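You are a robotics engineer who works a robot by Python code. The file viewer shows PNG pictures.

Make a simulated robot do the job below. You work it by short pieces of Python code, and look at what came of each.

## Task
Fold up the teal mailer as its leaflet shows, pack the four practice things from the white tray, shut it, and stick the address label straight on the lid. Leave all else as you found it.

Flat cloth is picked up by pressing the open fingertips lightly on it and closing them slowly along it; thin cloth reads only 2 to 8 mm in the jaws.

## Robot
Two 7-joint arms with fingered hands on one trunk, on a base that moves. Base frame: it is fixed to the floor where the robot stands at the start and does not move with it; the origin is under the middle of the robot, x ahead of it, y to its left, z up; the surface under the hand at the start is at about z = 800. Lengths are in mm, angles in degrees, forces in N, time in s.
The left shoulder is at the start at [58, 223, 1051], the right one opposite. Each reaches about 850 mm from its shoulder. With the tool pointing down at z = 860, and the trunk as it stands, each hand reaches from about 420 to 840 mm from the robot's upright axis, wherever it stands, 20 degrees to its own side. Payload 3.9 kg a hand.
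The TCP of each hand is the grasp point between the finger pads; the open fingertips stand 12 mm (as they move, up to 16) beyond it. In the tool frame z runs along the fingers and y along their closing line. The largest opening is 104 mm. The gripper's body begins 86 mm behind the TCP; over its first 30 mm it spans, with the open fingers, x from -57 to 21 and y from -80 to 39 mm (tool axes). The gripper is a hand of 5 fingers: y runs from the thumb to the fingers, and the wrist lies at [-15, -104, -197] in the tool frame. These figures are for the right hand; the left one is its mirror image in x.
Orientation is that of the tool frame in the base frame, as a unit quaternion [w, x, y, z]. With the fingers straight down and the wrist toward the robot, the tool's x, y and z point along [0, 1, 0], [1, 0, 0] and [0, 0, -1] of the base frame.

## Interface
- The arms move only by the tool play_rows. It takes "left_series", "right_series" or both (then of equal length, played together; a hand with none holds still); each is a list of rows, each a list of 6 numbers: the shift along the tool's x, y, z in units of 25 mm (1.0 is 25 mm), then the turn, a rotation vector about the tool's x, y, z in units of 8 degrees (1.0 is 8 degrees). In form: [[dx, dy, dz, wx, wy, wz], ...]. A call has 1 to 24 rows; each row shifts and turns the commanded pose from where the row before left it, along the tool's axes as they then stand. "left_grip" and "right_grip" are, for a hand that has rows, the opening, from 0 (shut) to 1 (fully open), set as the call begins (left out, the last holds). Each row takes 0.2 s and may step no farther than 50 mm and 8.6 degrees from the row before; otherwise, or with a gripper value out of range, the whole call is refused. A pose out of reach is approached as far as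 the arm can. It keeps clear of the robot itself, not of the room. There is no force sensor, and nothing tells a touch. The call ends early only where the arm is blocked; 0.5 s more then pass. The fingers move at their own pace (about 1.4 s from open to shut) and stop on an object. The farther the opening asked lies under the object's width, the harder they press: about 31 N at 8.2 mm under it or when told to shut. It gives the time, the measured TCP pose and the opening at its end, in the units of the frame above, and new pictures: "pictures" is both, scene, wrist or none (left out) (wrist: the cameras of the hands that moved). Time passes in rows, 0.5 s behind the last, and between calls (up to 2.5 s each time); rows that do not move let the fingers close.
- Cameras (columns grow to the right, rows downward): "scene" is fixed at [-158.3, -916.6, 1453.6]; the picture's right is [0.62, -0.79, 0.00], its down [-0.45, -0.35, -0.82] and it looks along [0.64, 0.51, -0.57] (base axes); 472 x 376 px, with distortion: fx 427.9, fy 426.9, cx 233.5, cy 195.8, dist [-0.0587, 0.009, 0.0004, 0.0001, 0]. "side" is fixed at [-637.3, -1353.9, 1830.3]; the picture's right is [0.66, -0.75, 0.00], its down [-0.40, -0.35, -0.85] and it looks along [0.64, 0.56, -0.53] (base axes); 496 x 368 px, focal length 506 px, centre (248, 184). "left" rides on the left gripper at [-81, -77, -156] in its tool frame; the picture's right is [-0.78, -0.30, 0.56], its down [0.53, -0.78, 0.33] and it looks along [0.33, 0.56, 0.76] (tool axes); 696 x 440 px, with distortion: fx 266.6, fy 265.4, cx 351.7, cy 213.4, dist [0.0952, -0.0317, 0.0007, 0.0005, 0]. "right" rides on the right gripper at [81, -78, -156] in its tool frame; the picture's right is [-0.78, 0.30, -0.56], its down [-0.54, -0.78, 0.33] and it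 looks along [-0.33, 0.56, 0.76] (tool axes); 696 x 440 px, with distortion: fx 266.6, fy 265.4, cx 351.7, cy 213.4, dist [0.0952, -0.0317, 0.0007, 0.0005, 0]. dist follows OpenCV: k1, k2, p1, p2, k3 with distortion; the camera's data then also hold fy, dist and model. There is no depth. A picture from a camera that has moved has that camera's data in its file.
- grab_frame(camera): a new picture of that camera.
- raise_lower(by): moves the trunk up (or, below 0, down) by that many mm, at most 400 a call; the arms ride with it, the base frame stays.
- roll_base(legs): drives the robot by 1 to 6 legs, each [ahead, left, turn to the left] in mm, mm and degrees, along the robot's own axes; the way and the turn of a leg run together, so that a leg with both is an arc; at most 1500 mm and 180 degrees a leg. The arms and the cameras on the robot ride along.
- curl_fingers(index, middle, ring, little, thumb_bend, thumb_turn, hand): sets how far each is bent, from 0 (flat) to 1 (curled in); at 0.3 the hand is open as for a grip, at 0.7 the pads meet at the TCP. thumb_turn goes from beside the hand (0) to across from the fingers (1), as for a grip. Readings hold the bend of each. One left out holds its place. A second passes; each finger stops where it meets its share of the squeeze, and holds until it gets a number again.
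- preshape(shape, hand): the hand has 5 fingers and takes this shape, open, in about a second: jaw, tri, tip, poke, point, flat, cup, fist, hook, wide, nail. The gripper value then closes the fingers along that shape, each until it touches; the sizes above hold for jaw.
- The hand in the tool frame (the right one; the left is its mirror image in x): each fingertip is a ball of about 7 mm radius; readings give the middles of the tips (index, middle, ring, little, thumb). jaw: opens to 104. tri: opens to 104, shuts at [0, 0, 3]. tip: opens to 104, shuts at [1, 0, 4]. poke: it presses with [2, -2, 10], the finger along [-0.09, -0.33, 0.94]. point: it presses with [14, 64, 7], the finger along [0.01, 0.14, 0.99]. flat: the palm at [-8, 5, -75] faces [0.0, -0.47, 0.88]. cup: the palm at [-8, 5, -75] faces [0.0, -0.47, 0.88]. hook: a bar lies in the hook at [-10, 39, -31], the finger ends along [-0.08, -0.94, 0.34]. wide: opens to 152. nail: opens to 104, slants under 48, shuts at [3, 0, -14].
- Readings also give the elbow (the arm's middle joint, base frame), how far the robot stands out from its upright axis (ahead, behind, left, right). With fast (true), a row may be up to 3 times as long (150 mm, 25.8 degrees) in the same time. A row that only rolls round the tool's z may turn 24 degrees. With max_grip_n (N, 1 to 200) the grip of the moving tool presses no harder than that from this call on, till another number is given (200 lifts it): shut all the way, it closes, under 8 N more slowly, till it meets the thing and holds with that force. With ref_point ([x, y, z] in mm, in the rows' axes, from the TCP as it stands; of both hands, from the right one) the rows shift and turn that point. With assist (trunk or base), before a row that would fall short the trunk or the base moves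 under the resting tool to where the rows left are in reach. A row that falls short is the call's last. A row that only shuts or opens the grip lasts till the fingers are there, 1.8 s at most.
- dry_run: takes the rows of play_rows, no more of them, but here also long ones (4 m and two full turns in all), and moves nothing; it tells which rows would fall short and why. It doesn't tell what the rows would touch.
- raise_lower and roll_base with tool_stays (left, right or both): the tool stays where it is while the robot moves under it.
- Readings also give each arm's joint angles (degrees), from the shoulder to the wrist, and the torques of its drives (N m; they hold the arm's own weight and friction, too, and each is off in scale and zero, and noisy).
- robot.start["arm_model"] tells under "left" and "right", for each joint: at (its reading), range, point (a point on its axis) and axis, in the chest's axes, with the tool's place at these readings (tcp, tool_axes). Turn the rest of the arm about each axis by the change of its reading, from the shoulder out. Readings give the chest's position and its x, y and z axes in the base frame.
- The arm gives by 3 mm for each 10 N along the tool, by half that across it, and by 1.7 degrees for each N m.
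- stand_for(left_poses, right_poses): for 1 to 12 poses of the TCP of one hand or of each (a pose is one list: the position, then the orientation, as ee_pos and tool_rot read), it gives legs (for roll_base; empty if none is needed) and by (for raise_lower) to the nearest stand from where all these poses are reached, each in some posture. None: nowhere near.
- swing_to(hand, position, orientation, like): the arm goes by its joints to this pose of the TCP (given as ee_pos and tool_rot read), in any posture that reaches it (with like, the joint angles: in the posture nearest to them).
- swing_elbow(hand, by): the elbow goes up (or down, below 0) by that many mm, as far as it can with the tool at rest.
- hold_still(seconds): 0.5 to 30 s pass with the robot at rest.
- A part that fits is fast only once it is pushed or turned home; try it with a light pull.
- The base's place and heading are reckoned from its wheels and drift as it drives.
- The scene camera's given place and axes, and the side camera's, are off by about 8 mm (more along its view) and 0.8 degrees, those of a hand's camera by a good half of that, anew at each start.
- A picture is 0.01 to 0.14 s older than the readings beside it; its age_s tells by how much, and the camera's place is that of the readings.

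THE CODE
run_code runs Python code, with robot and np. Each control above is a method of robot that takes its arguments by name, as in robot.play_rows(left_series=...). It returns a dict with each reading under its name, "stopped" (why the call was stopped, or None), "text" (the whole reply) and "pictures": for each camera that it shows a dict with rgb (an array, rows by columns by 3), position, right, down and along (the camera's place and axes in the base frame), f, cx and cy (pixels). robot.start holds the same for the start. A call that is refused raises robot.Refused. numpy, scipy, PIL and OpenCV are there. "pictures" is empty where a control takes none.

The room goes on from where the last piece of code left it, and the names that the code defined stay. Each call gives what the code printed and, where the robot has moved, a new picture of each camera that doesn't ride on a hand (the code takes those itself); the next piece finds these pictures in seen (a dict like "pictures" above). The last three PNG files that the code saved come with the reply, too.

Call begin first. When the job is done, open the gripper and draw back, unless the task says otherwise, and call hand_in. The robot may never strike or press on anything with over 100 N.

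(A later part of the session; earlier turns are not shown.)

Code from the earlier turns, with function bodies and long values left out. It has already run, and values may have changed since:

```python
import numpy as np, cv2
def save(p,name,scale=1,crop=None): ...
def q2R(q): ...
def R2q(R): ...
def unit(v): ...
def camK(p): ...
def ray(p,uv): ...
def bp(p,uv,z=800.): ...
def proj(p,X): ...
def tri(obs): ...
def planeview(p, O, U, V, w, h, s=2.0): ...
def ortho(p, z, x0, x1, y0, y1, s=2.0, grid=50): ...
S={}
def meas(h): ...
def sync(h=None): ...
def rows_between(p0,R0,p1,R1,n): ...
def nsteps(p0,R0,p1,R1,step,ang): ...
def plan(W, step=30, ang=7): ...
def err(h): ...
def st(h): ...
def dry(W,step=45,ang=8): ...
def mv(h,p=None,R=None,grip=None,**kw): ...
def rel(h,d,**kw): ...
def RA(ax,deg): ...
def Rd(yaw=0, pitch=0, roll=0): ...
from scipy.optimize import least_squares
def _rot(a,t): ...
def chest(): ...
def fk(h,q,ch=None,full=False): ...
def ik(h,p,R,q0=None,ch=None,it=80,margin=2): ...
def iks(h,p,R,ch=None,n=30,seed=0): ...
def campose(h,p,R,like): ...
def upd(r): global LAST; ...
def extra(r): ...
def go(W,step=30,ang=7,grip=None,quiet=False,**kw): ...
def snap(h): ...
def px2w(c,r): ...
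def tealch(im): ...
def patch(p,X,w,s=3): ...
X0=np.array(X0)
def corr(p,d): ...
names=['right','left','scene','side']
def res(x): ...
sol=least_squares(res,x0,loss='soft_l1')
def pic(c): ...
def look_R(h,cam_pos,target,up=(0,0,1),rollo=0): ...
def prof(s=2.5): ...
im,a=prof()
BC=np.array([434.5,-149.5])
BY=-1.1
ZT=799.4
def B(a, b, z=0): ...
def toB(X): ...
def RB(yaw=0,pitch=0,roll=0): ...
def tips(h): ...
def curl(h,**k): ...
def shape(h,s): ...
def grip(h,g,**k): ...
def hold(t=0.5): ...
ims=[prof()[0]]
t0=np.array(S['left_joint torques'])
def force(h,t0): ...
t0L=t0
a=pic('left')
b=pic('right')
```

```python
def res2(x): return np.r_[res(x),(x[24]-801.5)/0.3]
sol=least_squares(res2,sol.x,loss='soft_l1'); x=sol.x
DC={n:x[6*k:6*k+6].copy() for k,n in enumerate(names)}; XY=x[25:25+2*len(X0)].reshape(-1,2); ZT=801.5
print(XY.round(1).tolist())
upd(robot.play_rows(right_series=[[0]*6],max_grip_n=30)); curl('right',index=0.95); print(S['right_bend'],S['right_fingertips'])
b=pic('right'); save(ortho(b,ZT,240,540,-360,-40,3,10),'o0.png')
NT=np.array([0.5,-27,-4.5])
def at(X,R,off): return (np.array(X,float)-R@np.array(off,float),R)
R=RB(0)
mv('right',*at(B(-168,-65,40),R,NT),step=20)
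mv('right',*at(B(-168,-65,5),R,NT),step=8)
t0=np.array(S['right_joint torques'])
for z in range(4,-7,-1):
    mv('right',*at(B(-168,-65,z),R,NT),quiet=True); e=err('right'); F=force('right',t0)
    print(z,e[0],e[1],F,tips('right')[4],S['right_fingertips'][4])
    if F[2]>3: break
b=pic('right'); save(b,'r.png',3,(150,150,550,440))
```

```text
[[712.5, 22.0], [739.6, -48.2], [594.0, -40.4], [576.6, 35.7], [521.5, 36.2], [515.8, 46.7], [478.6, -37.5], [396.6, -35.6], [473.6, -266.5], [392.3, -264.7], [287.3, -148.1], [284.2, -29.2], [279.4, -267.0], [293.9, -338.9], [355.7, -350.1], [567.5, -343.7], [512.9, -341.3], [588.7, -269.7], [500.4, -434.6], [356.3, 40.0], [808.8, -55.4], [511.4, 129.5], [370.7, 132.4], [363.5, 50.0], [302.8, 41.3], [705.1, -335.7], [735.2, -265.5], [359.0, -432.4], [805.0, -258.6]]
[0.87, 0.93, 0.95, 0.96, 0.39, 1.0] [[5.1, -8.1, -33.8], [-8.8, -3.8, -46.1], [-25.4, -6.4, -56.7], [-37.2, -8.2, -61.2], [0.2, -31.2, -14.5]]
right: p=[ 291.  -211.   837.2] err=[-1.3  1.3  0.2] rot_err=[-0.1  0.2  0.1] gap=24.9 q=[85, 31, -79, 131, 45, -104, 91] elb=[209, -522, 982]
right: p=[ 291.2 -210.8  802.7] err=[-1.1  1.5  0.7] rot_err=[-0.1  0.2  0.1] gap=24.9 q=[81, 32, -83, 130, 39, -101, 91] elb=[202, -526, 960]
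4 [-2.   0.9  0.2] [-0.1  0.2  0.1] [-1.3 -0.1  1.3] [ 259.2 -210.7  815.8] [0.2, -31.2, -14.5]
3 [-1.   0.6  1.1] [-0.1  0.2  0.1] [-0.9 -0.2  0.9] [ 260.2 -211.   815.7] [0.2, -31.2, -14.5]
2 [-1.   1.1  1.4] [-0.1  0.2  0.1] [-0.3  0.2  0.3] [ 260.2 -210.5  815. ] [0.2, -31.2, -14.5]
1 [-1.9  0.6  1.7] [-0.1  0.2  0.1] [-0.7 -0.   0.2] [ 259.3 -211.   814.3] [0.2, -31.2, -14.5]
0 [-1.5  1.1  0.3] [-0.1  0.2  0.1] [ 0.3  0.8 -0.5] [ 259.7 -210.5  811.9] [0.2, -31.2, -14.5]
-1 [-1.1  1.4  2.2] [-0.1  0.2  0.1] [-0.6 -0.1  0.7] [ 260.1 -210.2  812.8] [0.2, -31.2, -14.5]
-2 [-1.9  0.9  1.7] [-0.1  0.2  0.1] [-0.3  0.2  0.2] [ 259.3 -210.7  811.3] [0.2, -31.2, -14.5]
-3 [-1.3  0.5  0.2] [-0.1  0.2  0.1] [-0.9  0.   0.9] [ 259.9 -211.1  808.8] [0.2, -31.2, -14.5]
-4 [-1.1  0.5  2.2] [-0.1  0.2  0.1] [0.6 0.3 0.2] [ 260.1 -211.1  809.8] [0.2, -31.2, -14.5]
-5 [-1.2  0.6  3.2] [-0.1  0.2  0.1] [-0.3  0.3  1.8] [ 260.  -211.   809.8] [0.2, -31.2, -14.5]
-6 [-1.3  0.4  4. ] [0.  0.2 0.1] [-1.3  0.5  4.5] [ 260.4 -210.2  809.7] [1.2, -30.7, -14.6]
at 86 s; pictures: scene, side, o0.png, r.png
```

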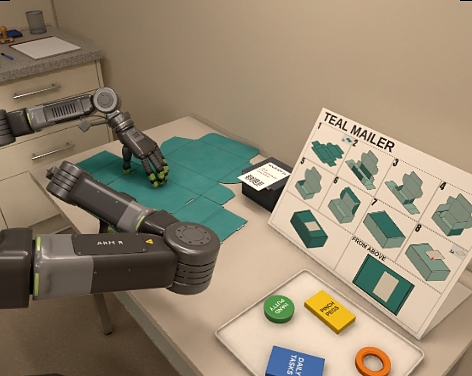

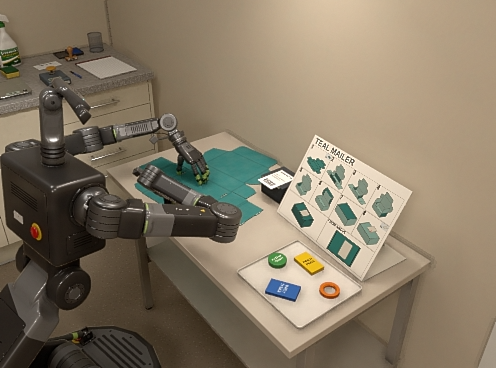

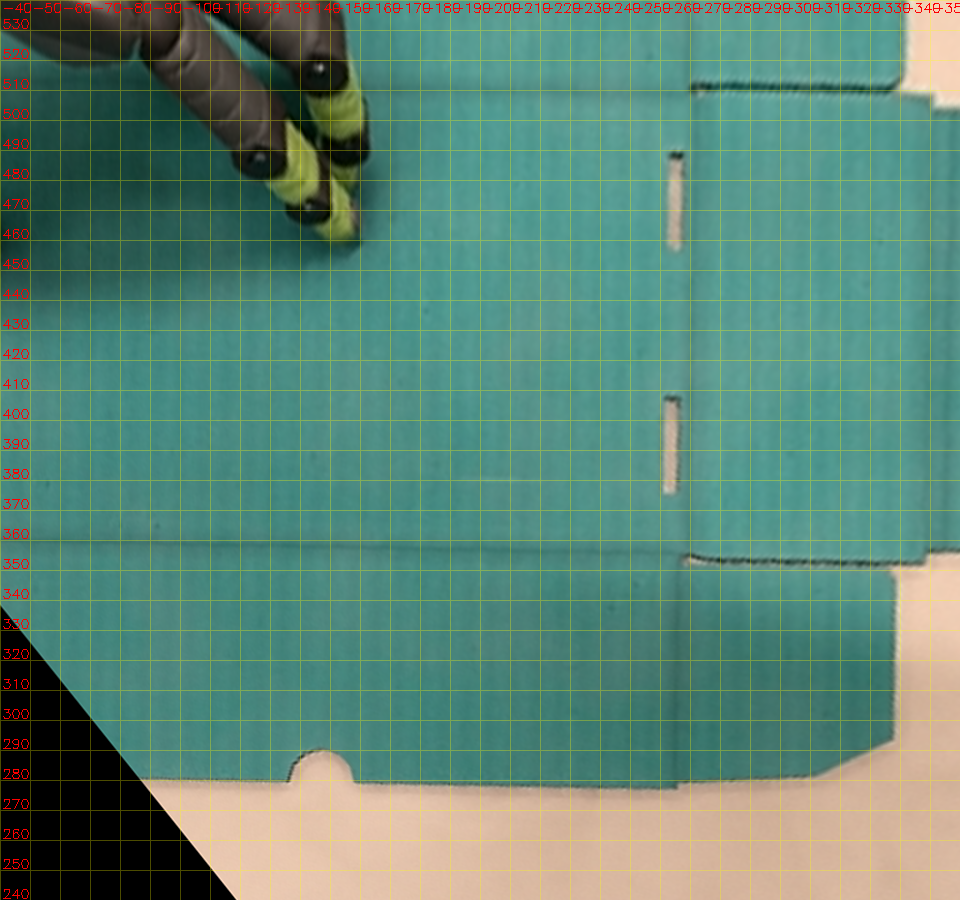

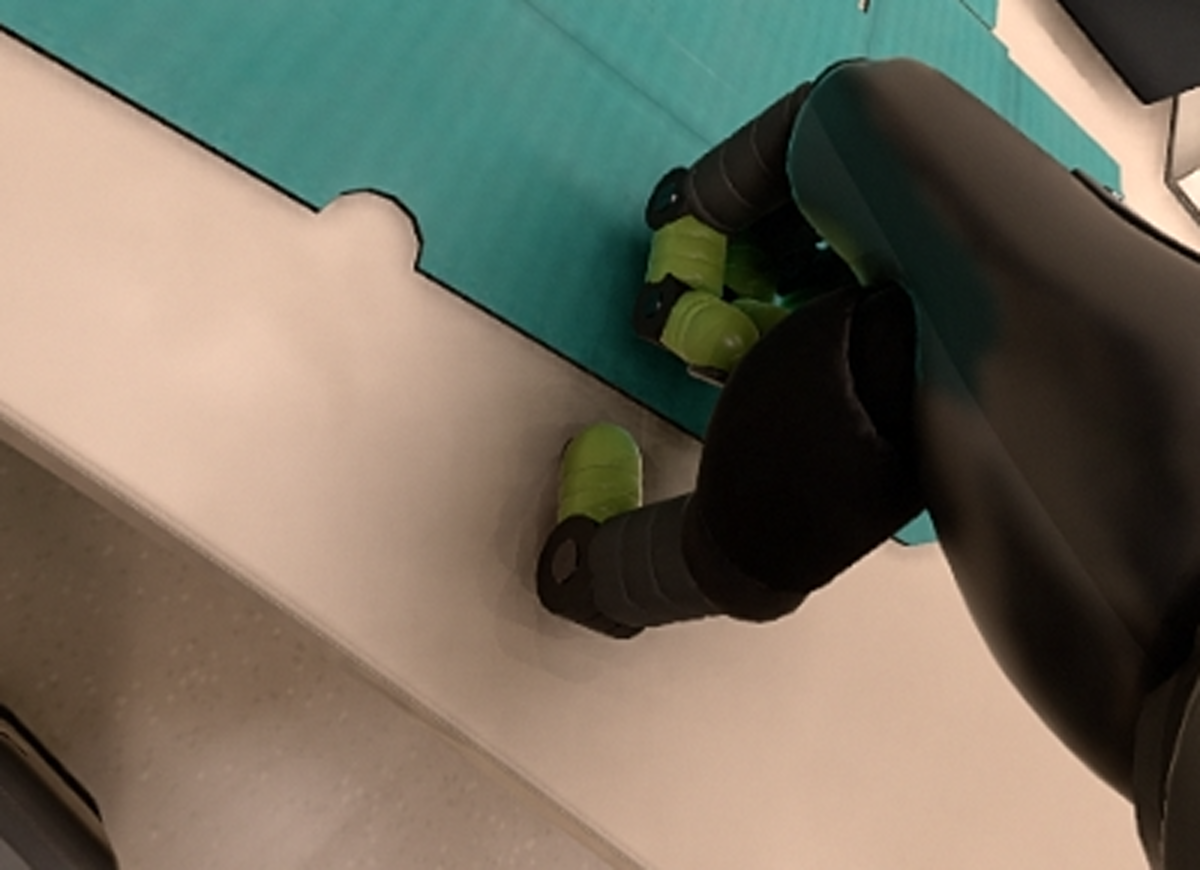

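```python
print(S['right_bend'])
ims=[]
for a_ in [-163,-159,-156,-154,-152,-150,-148]:
    mv('right',*at(B(a_,-65,-5),R,NT),quiet=True); e=err('right'); F=force('right',t0)
    print(a_,e[0],F,tips('right')[4],S['right_fingertips'][4])
    b=pic('right'); ims.append(cv2.resize(b['rgb'][200:360,250:410],None,fx=2.5,fy=2.5,interpolation=cv2.INTER_CUBIC))
    if F[0]<-5: break
while len(ims)<8: ims.append(ims[0]*0)
save(np.vstack([np.hstack(ims[:4]),np.hstack(ims[4:])]),'a.png')
```

```text
[0.95, 0.93, 0.95, 0.96, 0.39, 1.0]
-163 [-1.3  0.3  2. ] [-1.7  0.2  2.9] [ 265.2 -210.3  808.6] [1.3, -30.9, -14.4]
-159 [-1.9  0.3  2.9] [-1.6  0.5  2.1] [ 268.6 -210.4  809.5] [1.3, -30.9, -14.4]
-156 [-2.   1.6  2.3] [-1.6  0.5  2.2] [ 271.5 -209.1  808.9] [1.3, -30.9, -14.4]
-154 [-1.8  0.1  2.2] [-1.9  0.3  2.3] [ 273.7 -210.6  808.8] [1.3, -30.9, -14.4]
-152 [-3.2  1.2  2.1] [-4.8 -0.2  5.4] [ 274.2 -210.2  808.5] [0.7, -31.0, -14.2]
-150 [-3.   1.4  2.1] [-5.6 -0.1  5. ] [ 276.4 -210.   808.6] [0.7, -31.0, -14.2]
at 89 s; pictures: scene, side, a.png
```

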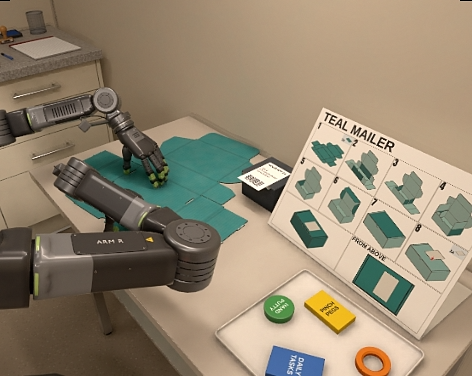

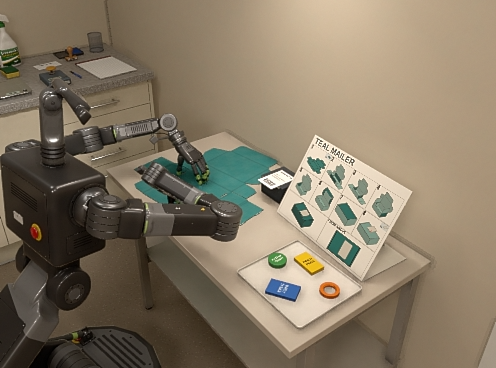

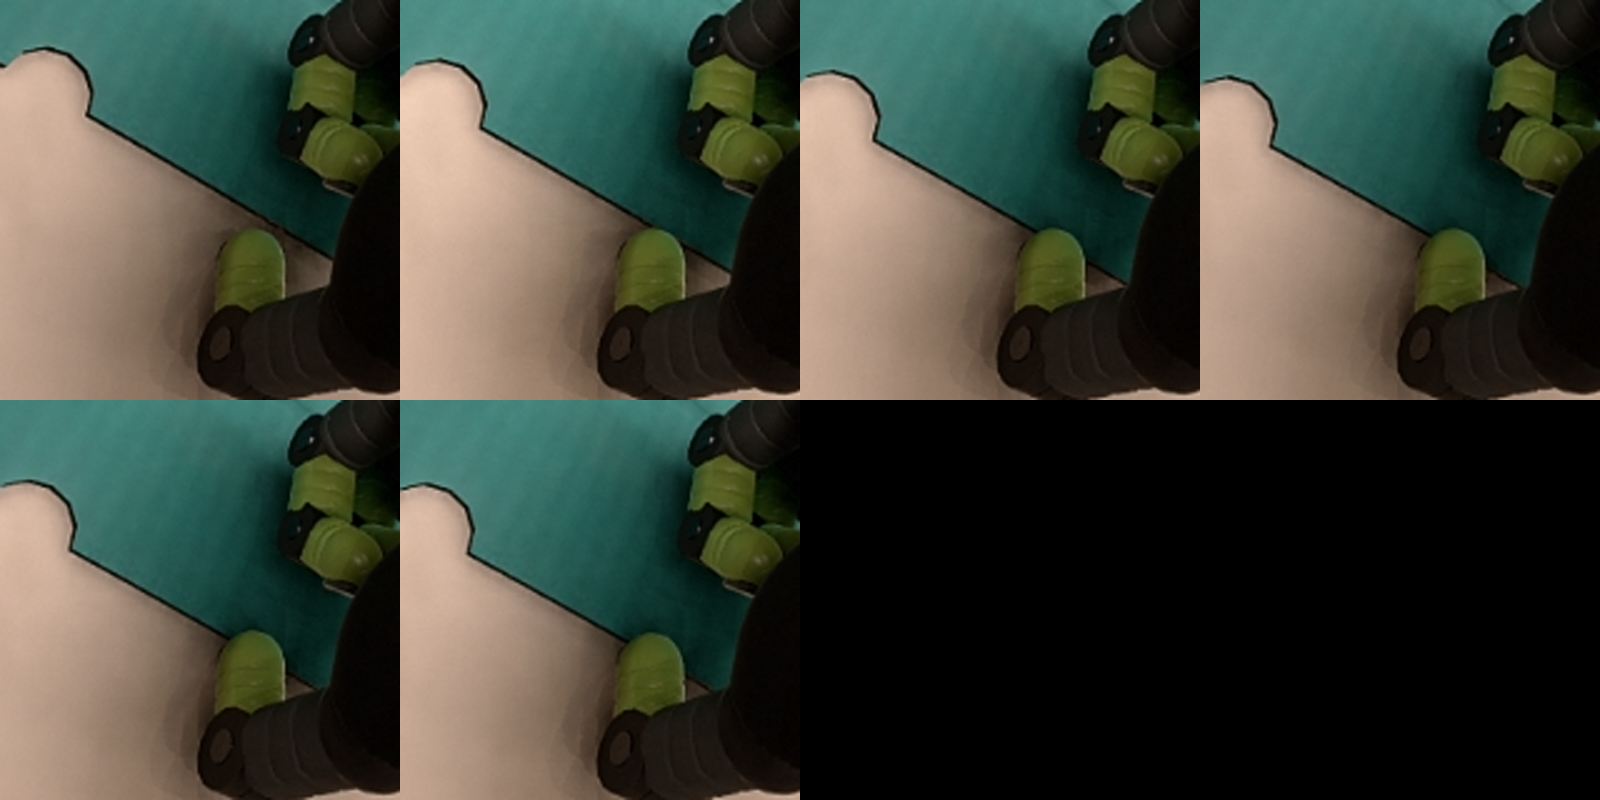

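```python
ims=[]
for z in [-2,2,7,13,20]:
    a_=-150.5+77.7-np.sqrt(77.7**2-(z+3)**2)
    mv('right',*at(B(a_,-65,z),R,NT),quiet=True,step=3); e=err('right'); F=force('right',t0)
    print(z,e[0],F,tips('right')[4],S['right_fingertips'][4])
    b=pic('right'); ims.append(cv2.resize(b['rgb'][200:360,250:410],None,fx=2.5,fy=2.5,interpolation=cv2.INTER_CUBIC))
save(np.hstack(ims),'a.png'); save(b,'r.png',2); save(pic('left'),'l.png',2)
```

```text
-2 [-1.9 -0.5 -1. ] [-3.4  1.  -0.4] [ 275.4 -211.3  808.9] [1.3, -32.6, -14.7]
2 [-2.4  0.7 -0.6] [-3.8  0.  -0.8] [ 275.  -210.1  813.3] [1.3, -32.6, -14.7]
7 [-0.9  1.   0. ] [-0.6  0.5 -0.3] [ 276.9 -209.9  817.9] [1.2, -32.7, -13.8]
13 [-2.6  1.   0.6] [-0.2  0.5 -1. ] [ 276.2 -209.9  824.5] [1.2, -32.7, -13.8]
20 [-0.9  0.8 -0.2] [-0.9  0.5 -0.6] [ 279.7 -210.2  830.7] [1.2, -32.7, -13.8]
at 94 s; pictures: scene, side, a.png, r.png, l.png
```

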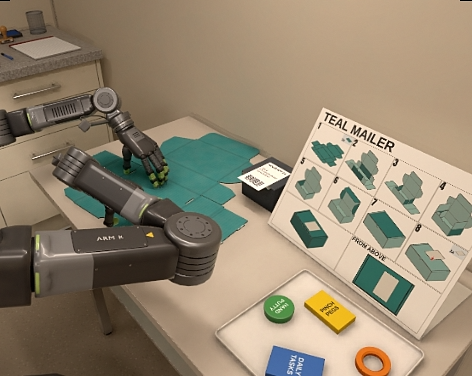

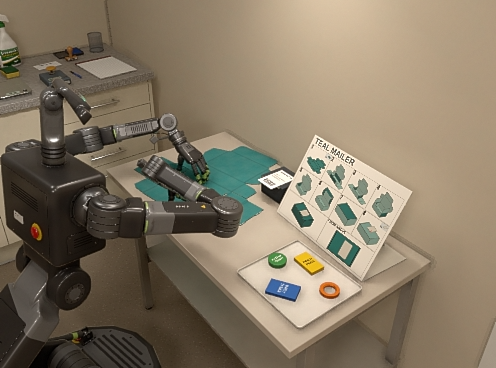

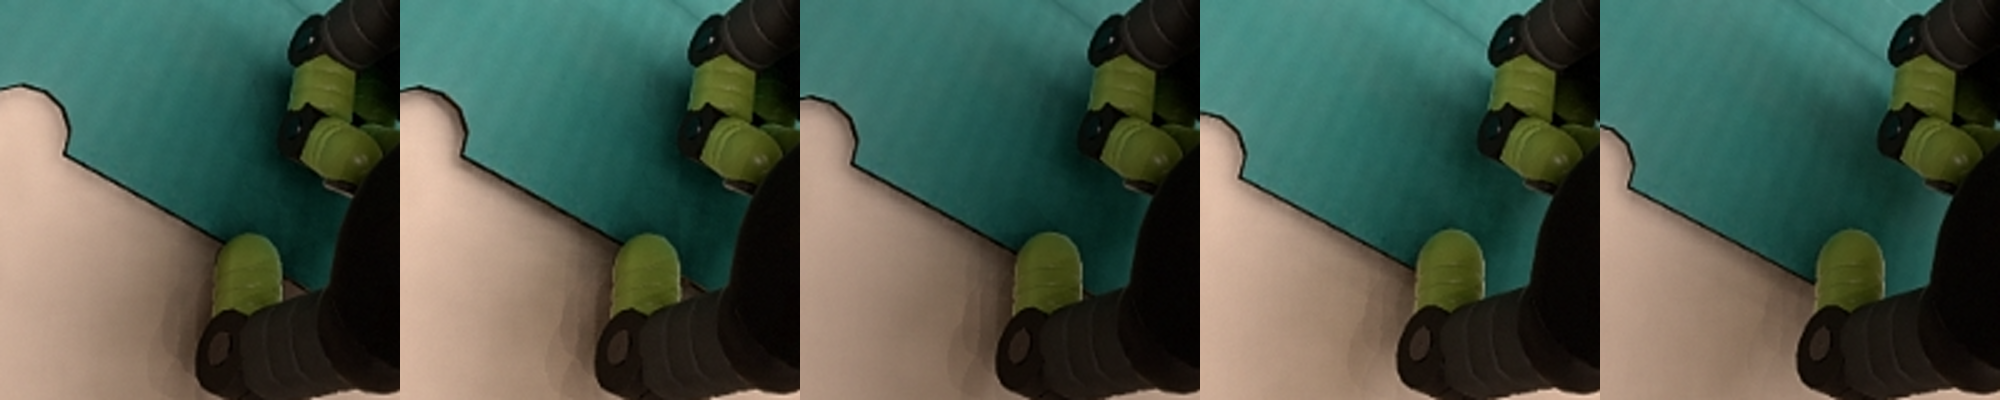

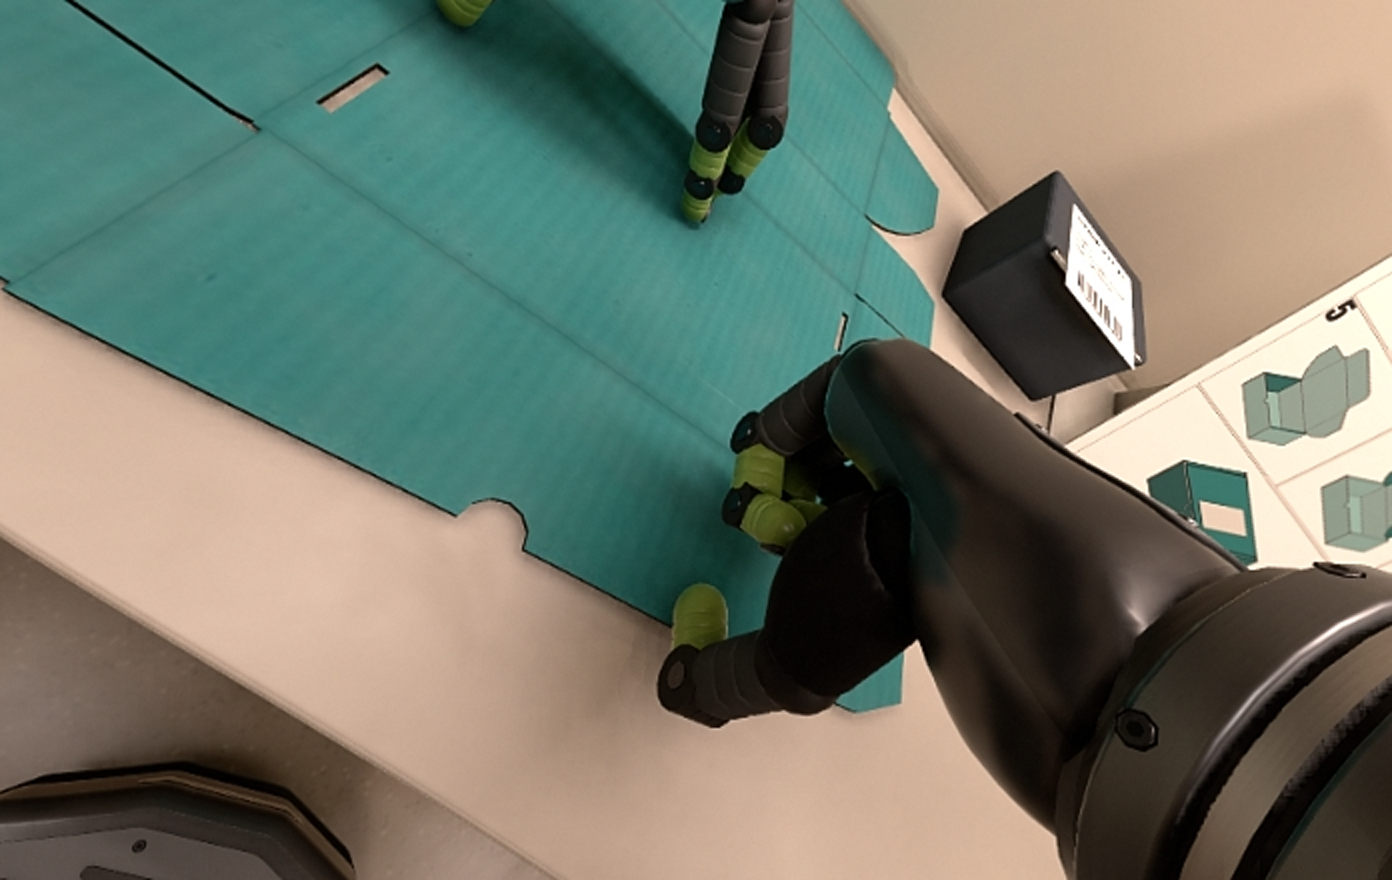

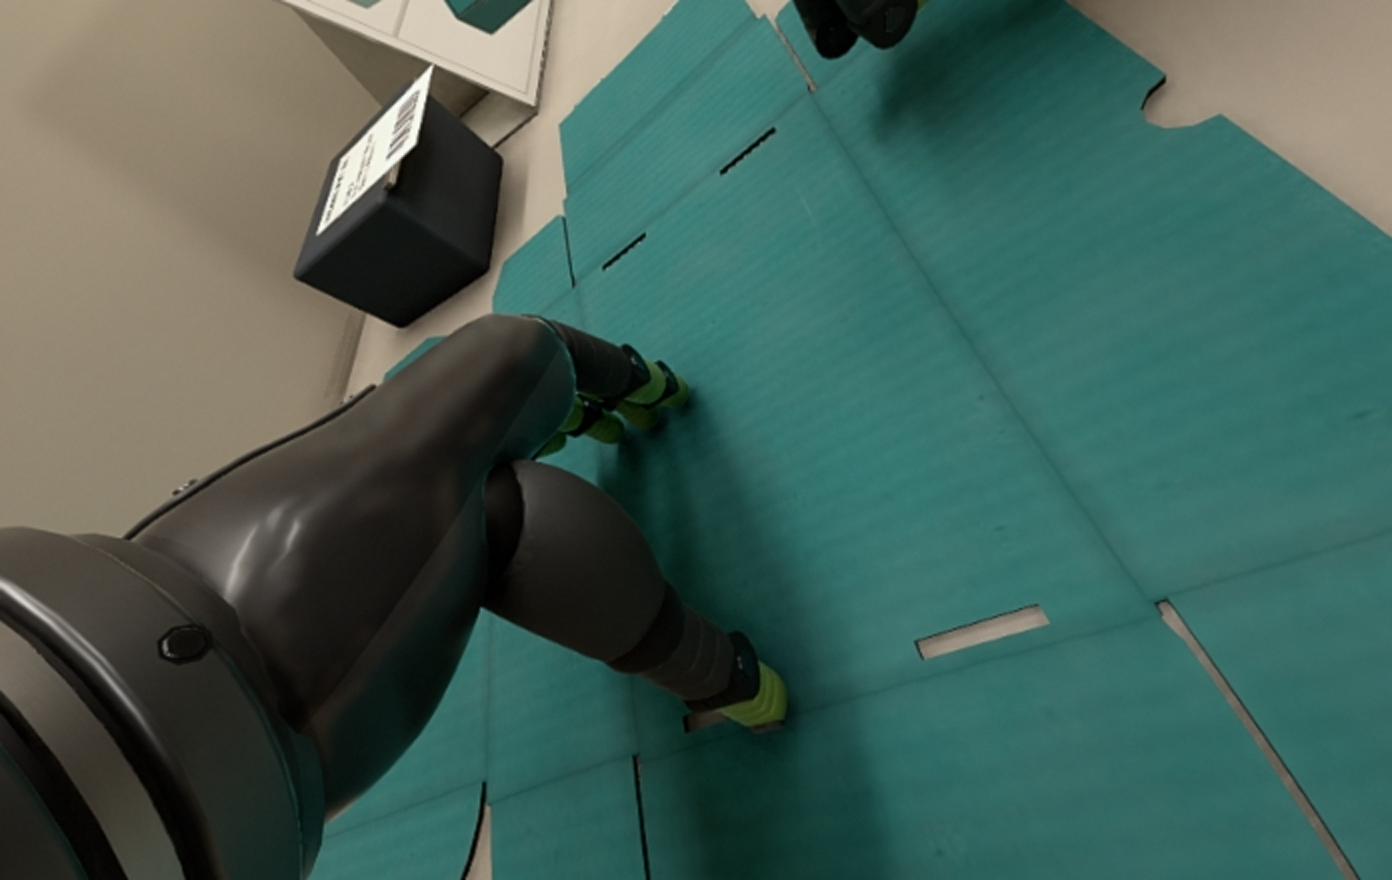

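```python
mv('left',B(25,55,3.5),step=2); print(force('left',t0L))
R=RB(0,3)
mv('right',*at(B(-165,-65,15),R,NT),step=10)
mv('right',*at(B(-165,-65,2),R,NT),step=5); t0=np.array(S['right_joint torques'])
mv('right',*at(B(-165,-65,-6.5),R,NT),step=3)
def crop(b,c=(330,280),w=80,s=2.5): return cv2.resize(np.ascontiguousarray(b['rgb'][c[1]-w:c[1]+w,c[0]-w:c[0]+w]),None,fx=s,fy=s,interpolation=cv2.INTER_CUBIC)
def mont(ims,n=4):
    ims=list(ims)
    while len(ims)%n: ims.append(ims[0]*0)
    return np.vstack([np.hstack(ims[i:i+n]) for i in range(0,len(ims),n)])
ims=[]
for a_ in [-158,-154,-152,-150,-148,-146,-144]:
    mv('right',*at(B(a_,-65,-6.5),R,NT),quiet=True,step=3); e=err('right'); F=force('right',t0)
    print(a_,e[0],F,tips('right')[4],S['right_fingertips'][4])
    ims.append(crop(pic('right')))
    if F[0]<-11: break
save(mont(ims),'a.png')
```

```text
left: p=[463.6 -95.9 812.7] err=[ 3.  -0.9  7.7] rot_err=[-1.2 -0.4  0.2] gap=103.8 q=[83, 23, -66, 67, 97, -73, -49] elb=[224, 190, 966]
[ 0.2  0.4 12.4]
right: p=[ 295.5 -212.2  813.8] err=[0.  0.1 0.4] rot_err=[-0.1  0.  -0. ] gap=25.0 q=[83, 32, -83, 132, 37, -103, 92] elb=[208, -523, 967]
right: p=[ 294.6 -212.2  801.6] err=[-0.9  0.1  1.2] rot_err=[ 0.   0.1 -0. ] gap=25.0 q=[81, 32, -84, 132, 35, -102, 92] elb=[202, -525, 962]
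right: p=[ 294.5 -210.6  795.3] err=[-1.   1.7  3.4] rot_err=[ 0.1 -0.   0.2] gap=24.7 q=[81, 32, -86, 131, 34, -100, 93] elb=[201, -529, 965]
-158 [-1.8  1.1  2.5] [-2.8  0.1  5.8] [ 269.5 -209.9  807.6] [0.9, -30.5, -14.8]
-154 [-2.   1.4  3.3] [-2.4 -0.5  5.2] [ 273.3 -209.8  808.5] [0.9, -30.5, -14.8]
-152 [-2.7  1.1  3. ] [-3.3 -0.8  5.6] [ 274.6 -210.1  808.2] [0.9, -30.5, -14.8]
-150 [-3.3  1.2  3.7] [-5.9 -0.6  6. ] [ 274.5 -209.5  808.7] [1.4, -32.1, -14.6]
-148 [-5.   0.5  3.8] [-7.4 -0.   5.6] [ 273.9 -210.9  807.8] [0.8, -33.0, -13.7]
-146 [-4.9  1.8  3.8] [-11.5  -0.5   8.2] [ 275.1 -208.4  808.2] [2.0, -33.9, -14.0]
at 103 s; pictures: scene, side, a.png
```

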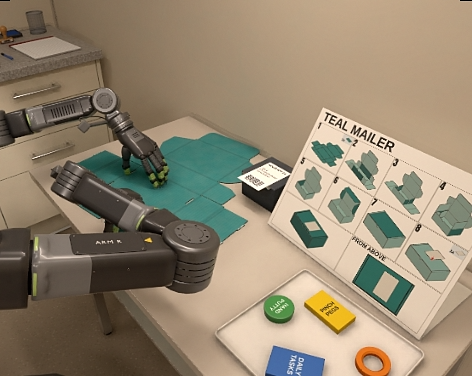

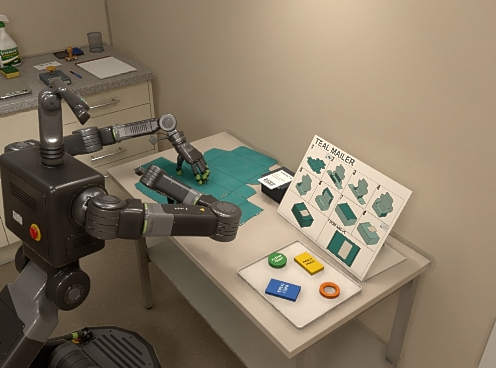

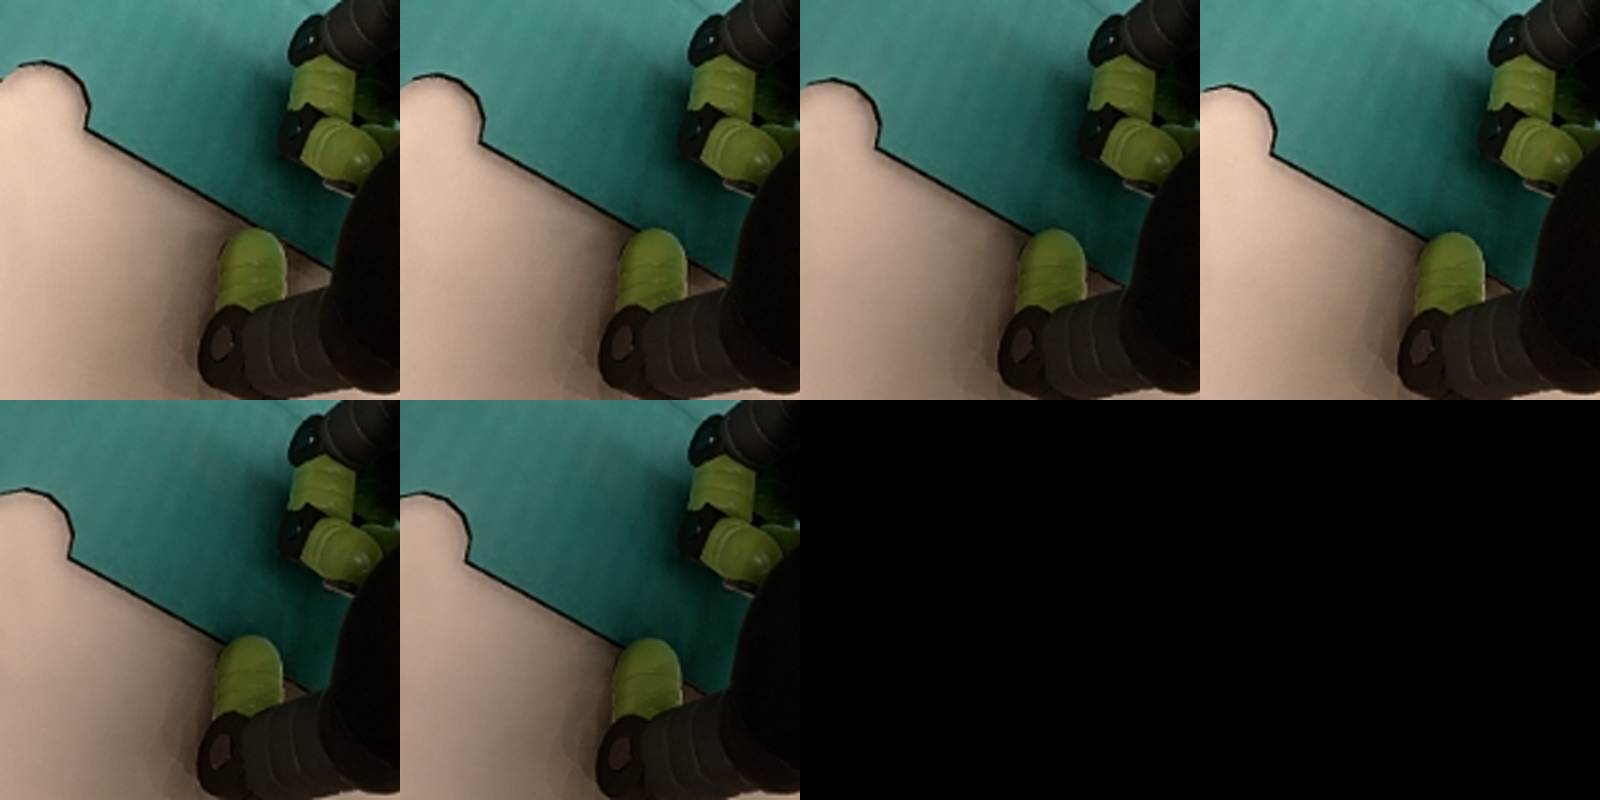

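```python
ims=[]
for z,pt in [(-3,3),(0,4),(3,6),(6,8),(10,11),(15,14),(21,17),(28,20)]:
    a_=-146+77.7-np.sqrt(77.7**2-(z+3)**2)
    R=RB(0,pt)
    mv('right',*at(B(a_,-65,z),R,NT),quiet=True,step=2,ang=2); e=err('right'); F=force('right',t0)
    print(z,e[0],F,tips('right')[4],S['right_fingertips'][4])
    b=pic('right'); ims.append(crop(b))
save(mont(ims),'a.png'); save(b,'r.png',2); save(pic('left'),'l.png',2)
```

```text
-3 [-4.6  1.4  0.5] [-8.3  0.6  1.5] [ 275.5 -208.8  808.5] [2.0, -33.9, -14.0]
0 [-5.1  0.7 -0.2] [-7.8 -0.5 -1. ] [ 275.  -210.6  809.5] [1.0, -33.7, -13.0]
3 [-5.6  1.   0.7] [-8.2 -0.4 -1.2] [ 272.4 -210.7  813. ] [0.4, -35.7, -13.0]
6 [-3.7  2.  -1.1] [-7.4 -1.1 -0.9] [ 274.4 -209.7  813.9] [0.4, -35.7, -13.0]
10 [-5.5  0.7 -0.4] [-8.  -0.5 -2.1] [ 272.7 -211.   818.1] [0.4, -35.7, -13.0]
15 [-5.  -0.1 -0.5] [-8.1 -0.6 -1.7] [ 274.  -211.6  822.6] [0.4, -35.7, -13.0]
21 [-5.4  0.9 -0.1] [-8.6 -0.5 -1.1] [ 274.9 -210.9  828.3] [0.4, -35.7, -13.0]
28 [-7.1  0.9  0.2] [-10.5  -0.4  -1.9] [ 275.5 -210.8  835.2] [0.4, -35.7, -13.0]
at 115 s; pictures: scene, side, a.png, r.png, l.png
```

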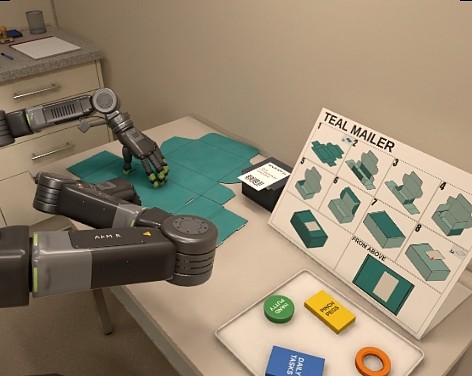

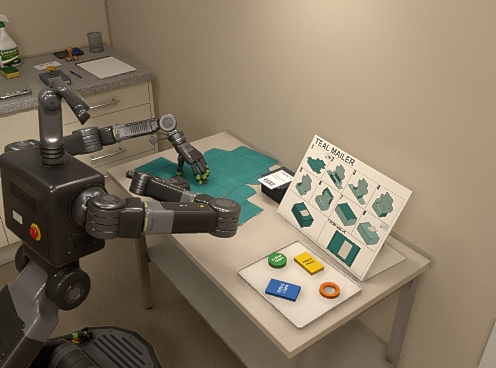

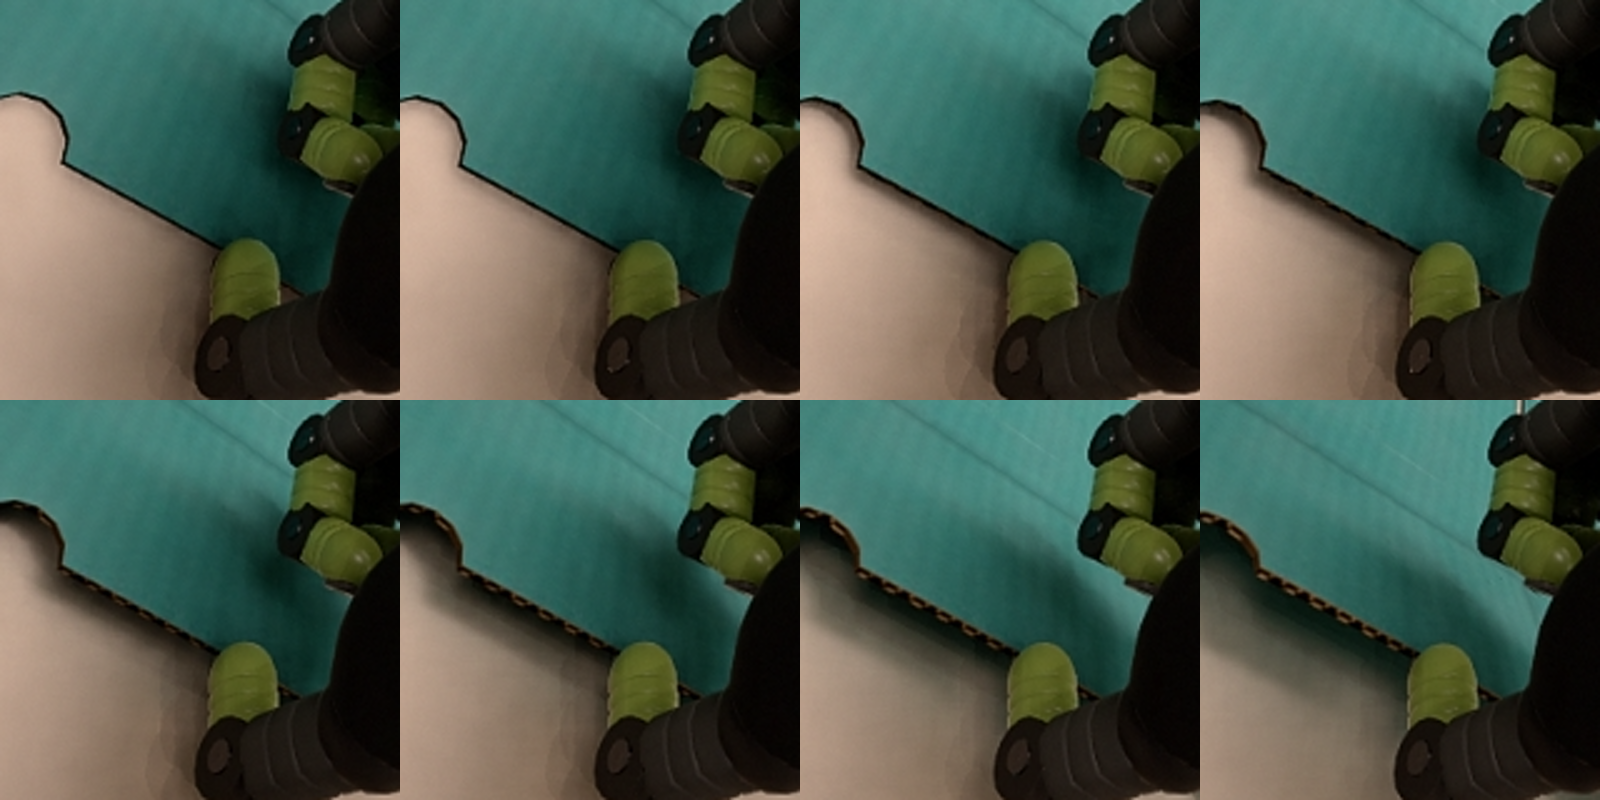

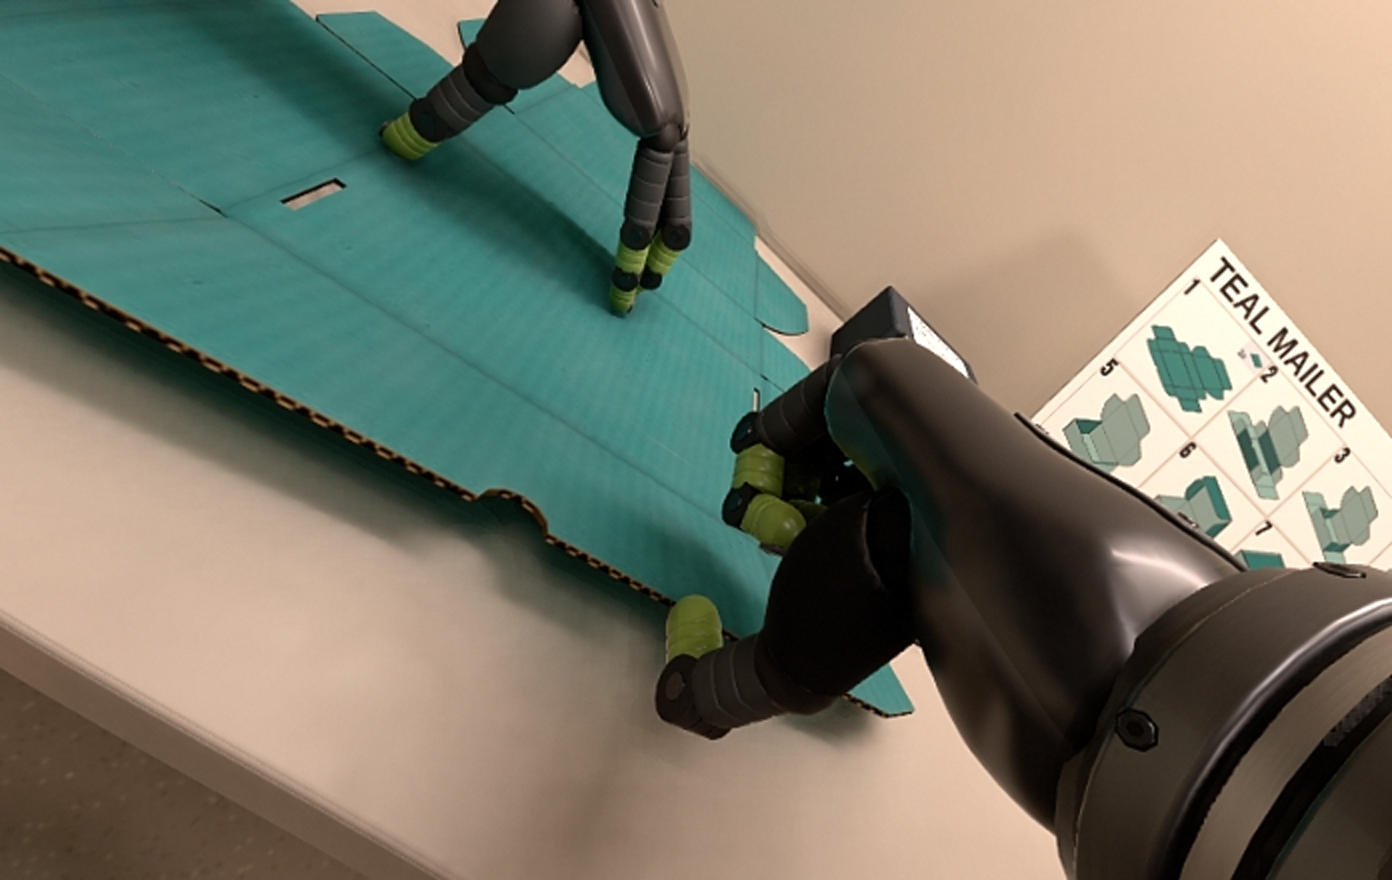

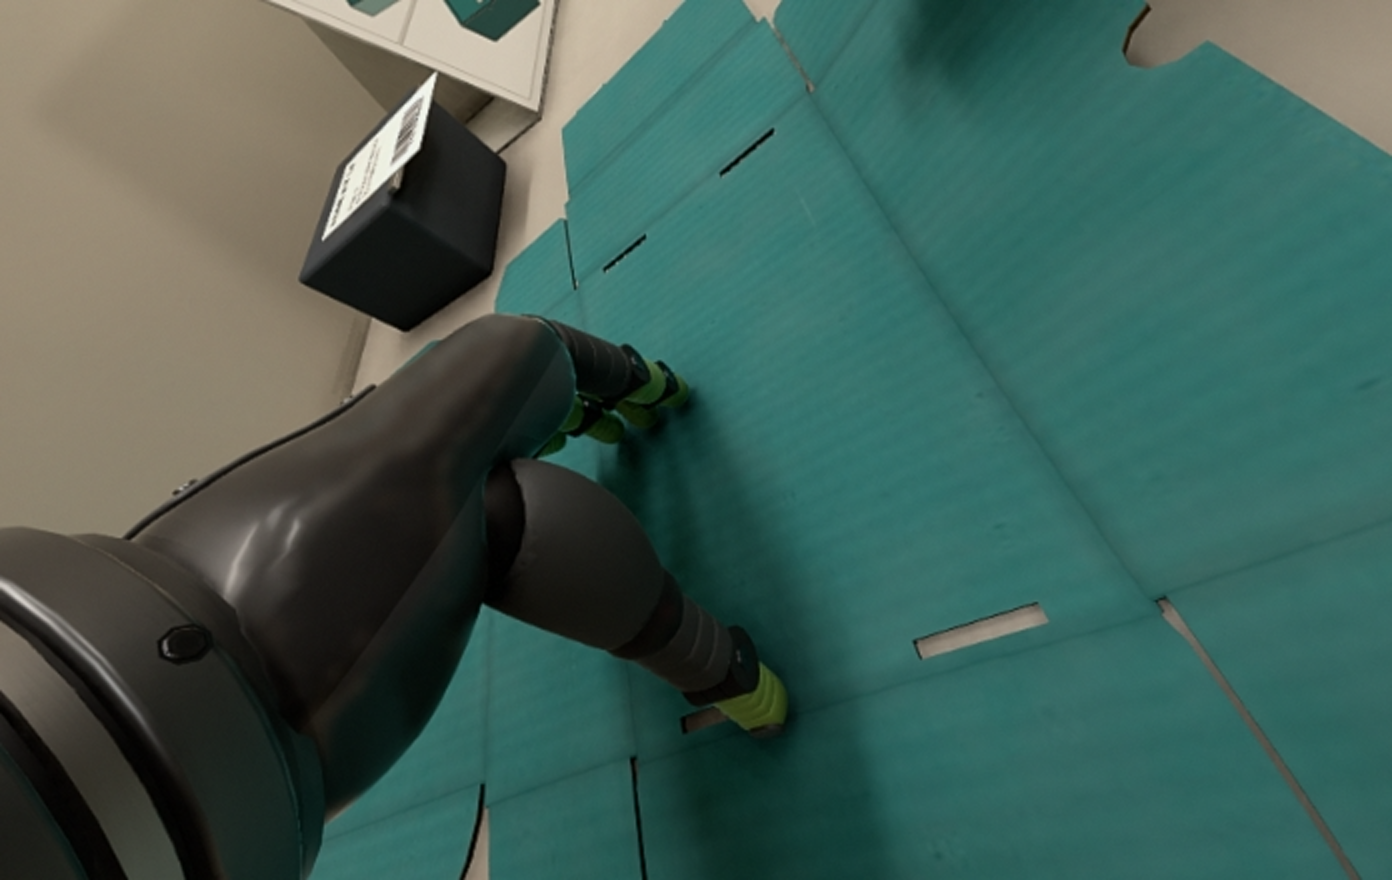

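```python
ims=[]
HA=-77.3
for th,pt,rad in [(30,17,70),(38,13,71),(46,8,71),(54,4,71),(62,0,71),(68,-3,71)]:
    R=RB(0,pt)
    mv('right',*at(B(HA-rad*np.cos(np.radians(th)),-65,rad*np.sin(np.radians(th))-1),R,NT),quiet=True,step=4,ang=2); e=err('right'); F=force('right',t0)
    print(th,e[0],F,toB(tips('right')[4]),S['right_fingertips'][4])
    b=pic('right'); ims.append(crop(b))
save(mont(ims,3),'a.png'); save(b,'r.png',2); save(pic('left'),'l.png',2)
```

```text
30 [-0.6  0.4  0.2] [-0.8 -0.4  0.3] [-146.1  -63.6   42.2] [1.6, -31.9, -14.3]
38 [0.5 1.7 0.2] [-1.1 -0.   0. ] [-139.8  -62.2   51.3] [1.6, -31.9, -14.3]
46 [-0.1 -0.8  0.7] [-1.2 -0.3 -0.1] [-132.9  -64.7   59.9] [1.6, -31.9, -14.3]
54 [-1.5  0.4 -0.5] [-1.3 -0.3 -0.3] [-126.1  -63.5   65.3] [1.6, -31.9, -14.3]
62 [-0.1  0.1 -0.2] [-0.8 -0.1 -1.1] [-115.7  -63.8   71.3] [1.6, -31.9, -14.3]
68 [-1.4  0.4  1. ] [-0.7 -0.8 -1.5] [-109.6  -63.4   75.9] [1.6, -31.9, -14.3]
at 125 s; pictures: scene, side, a.png, r.png, l.png
```

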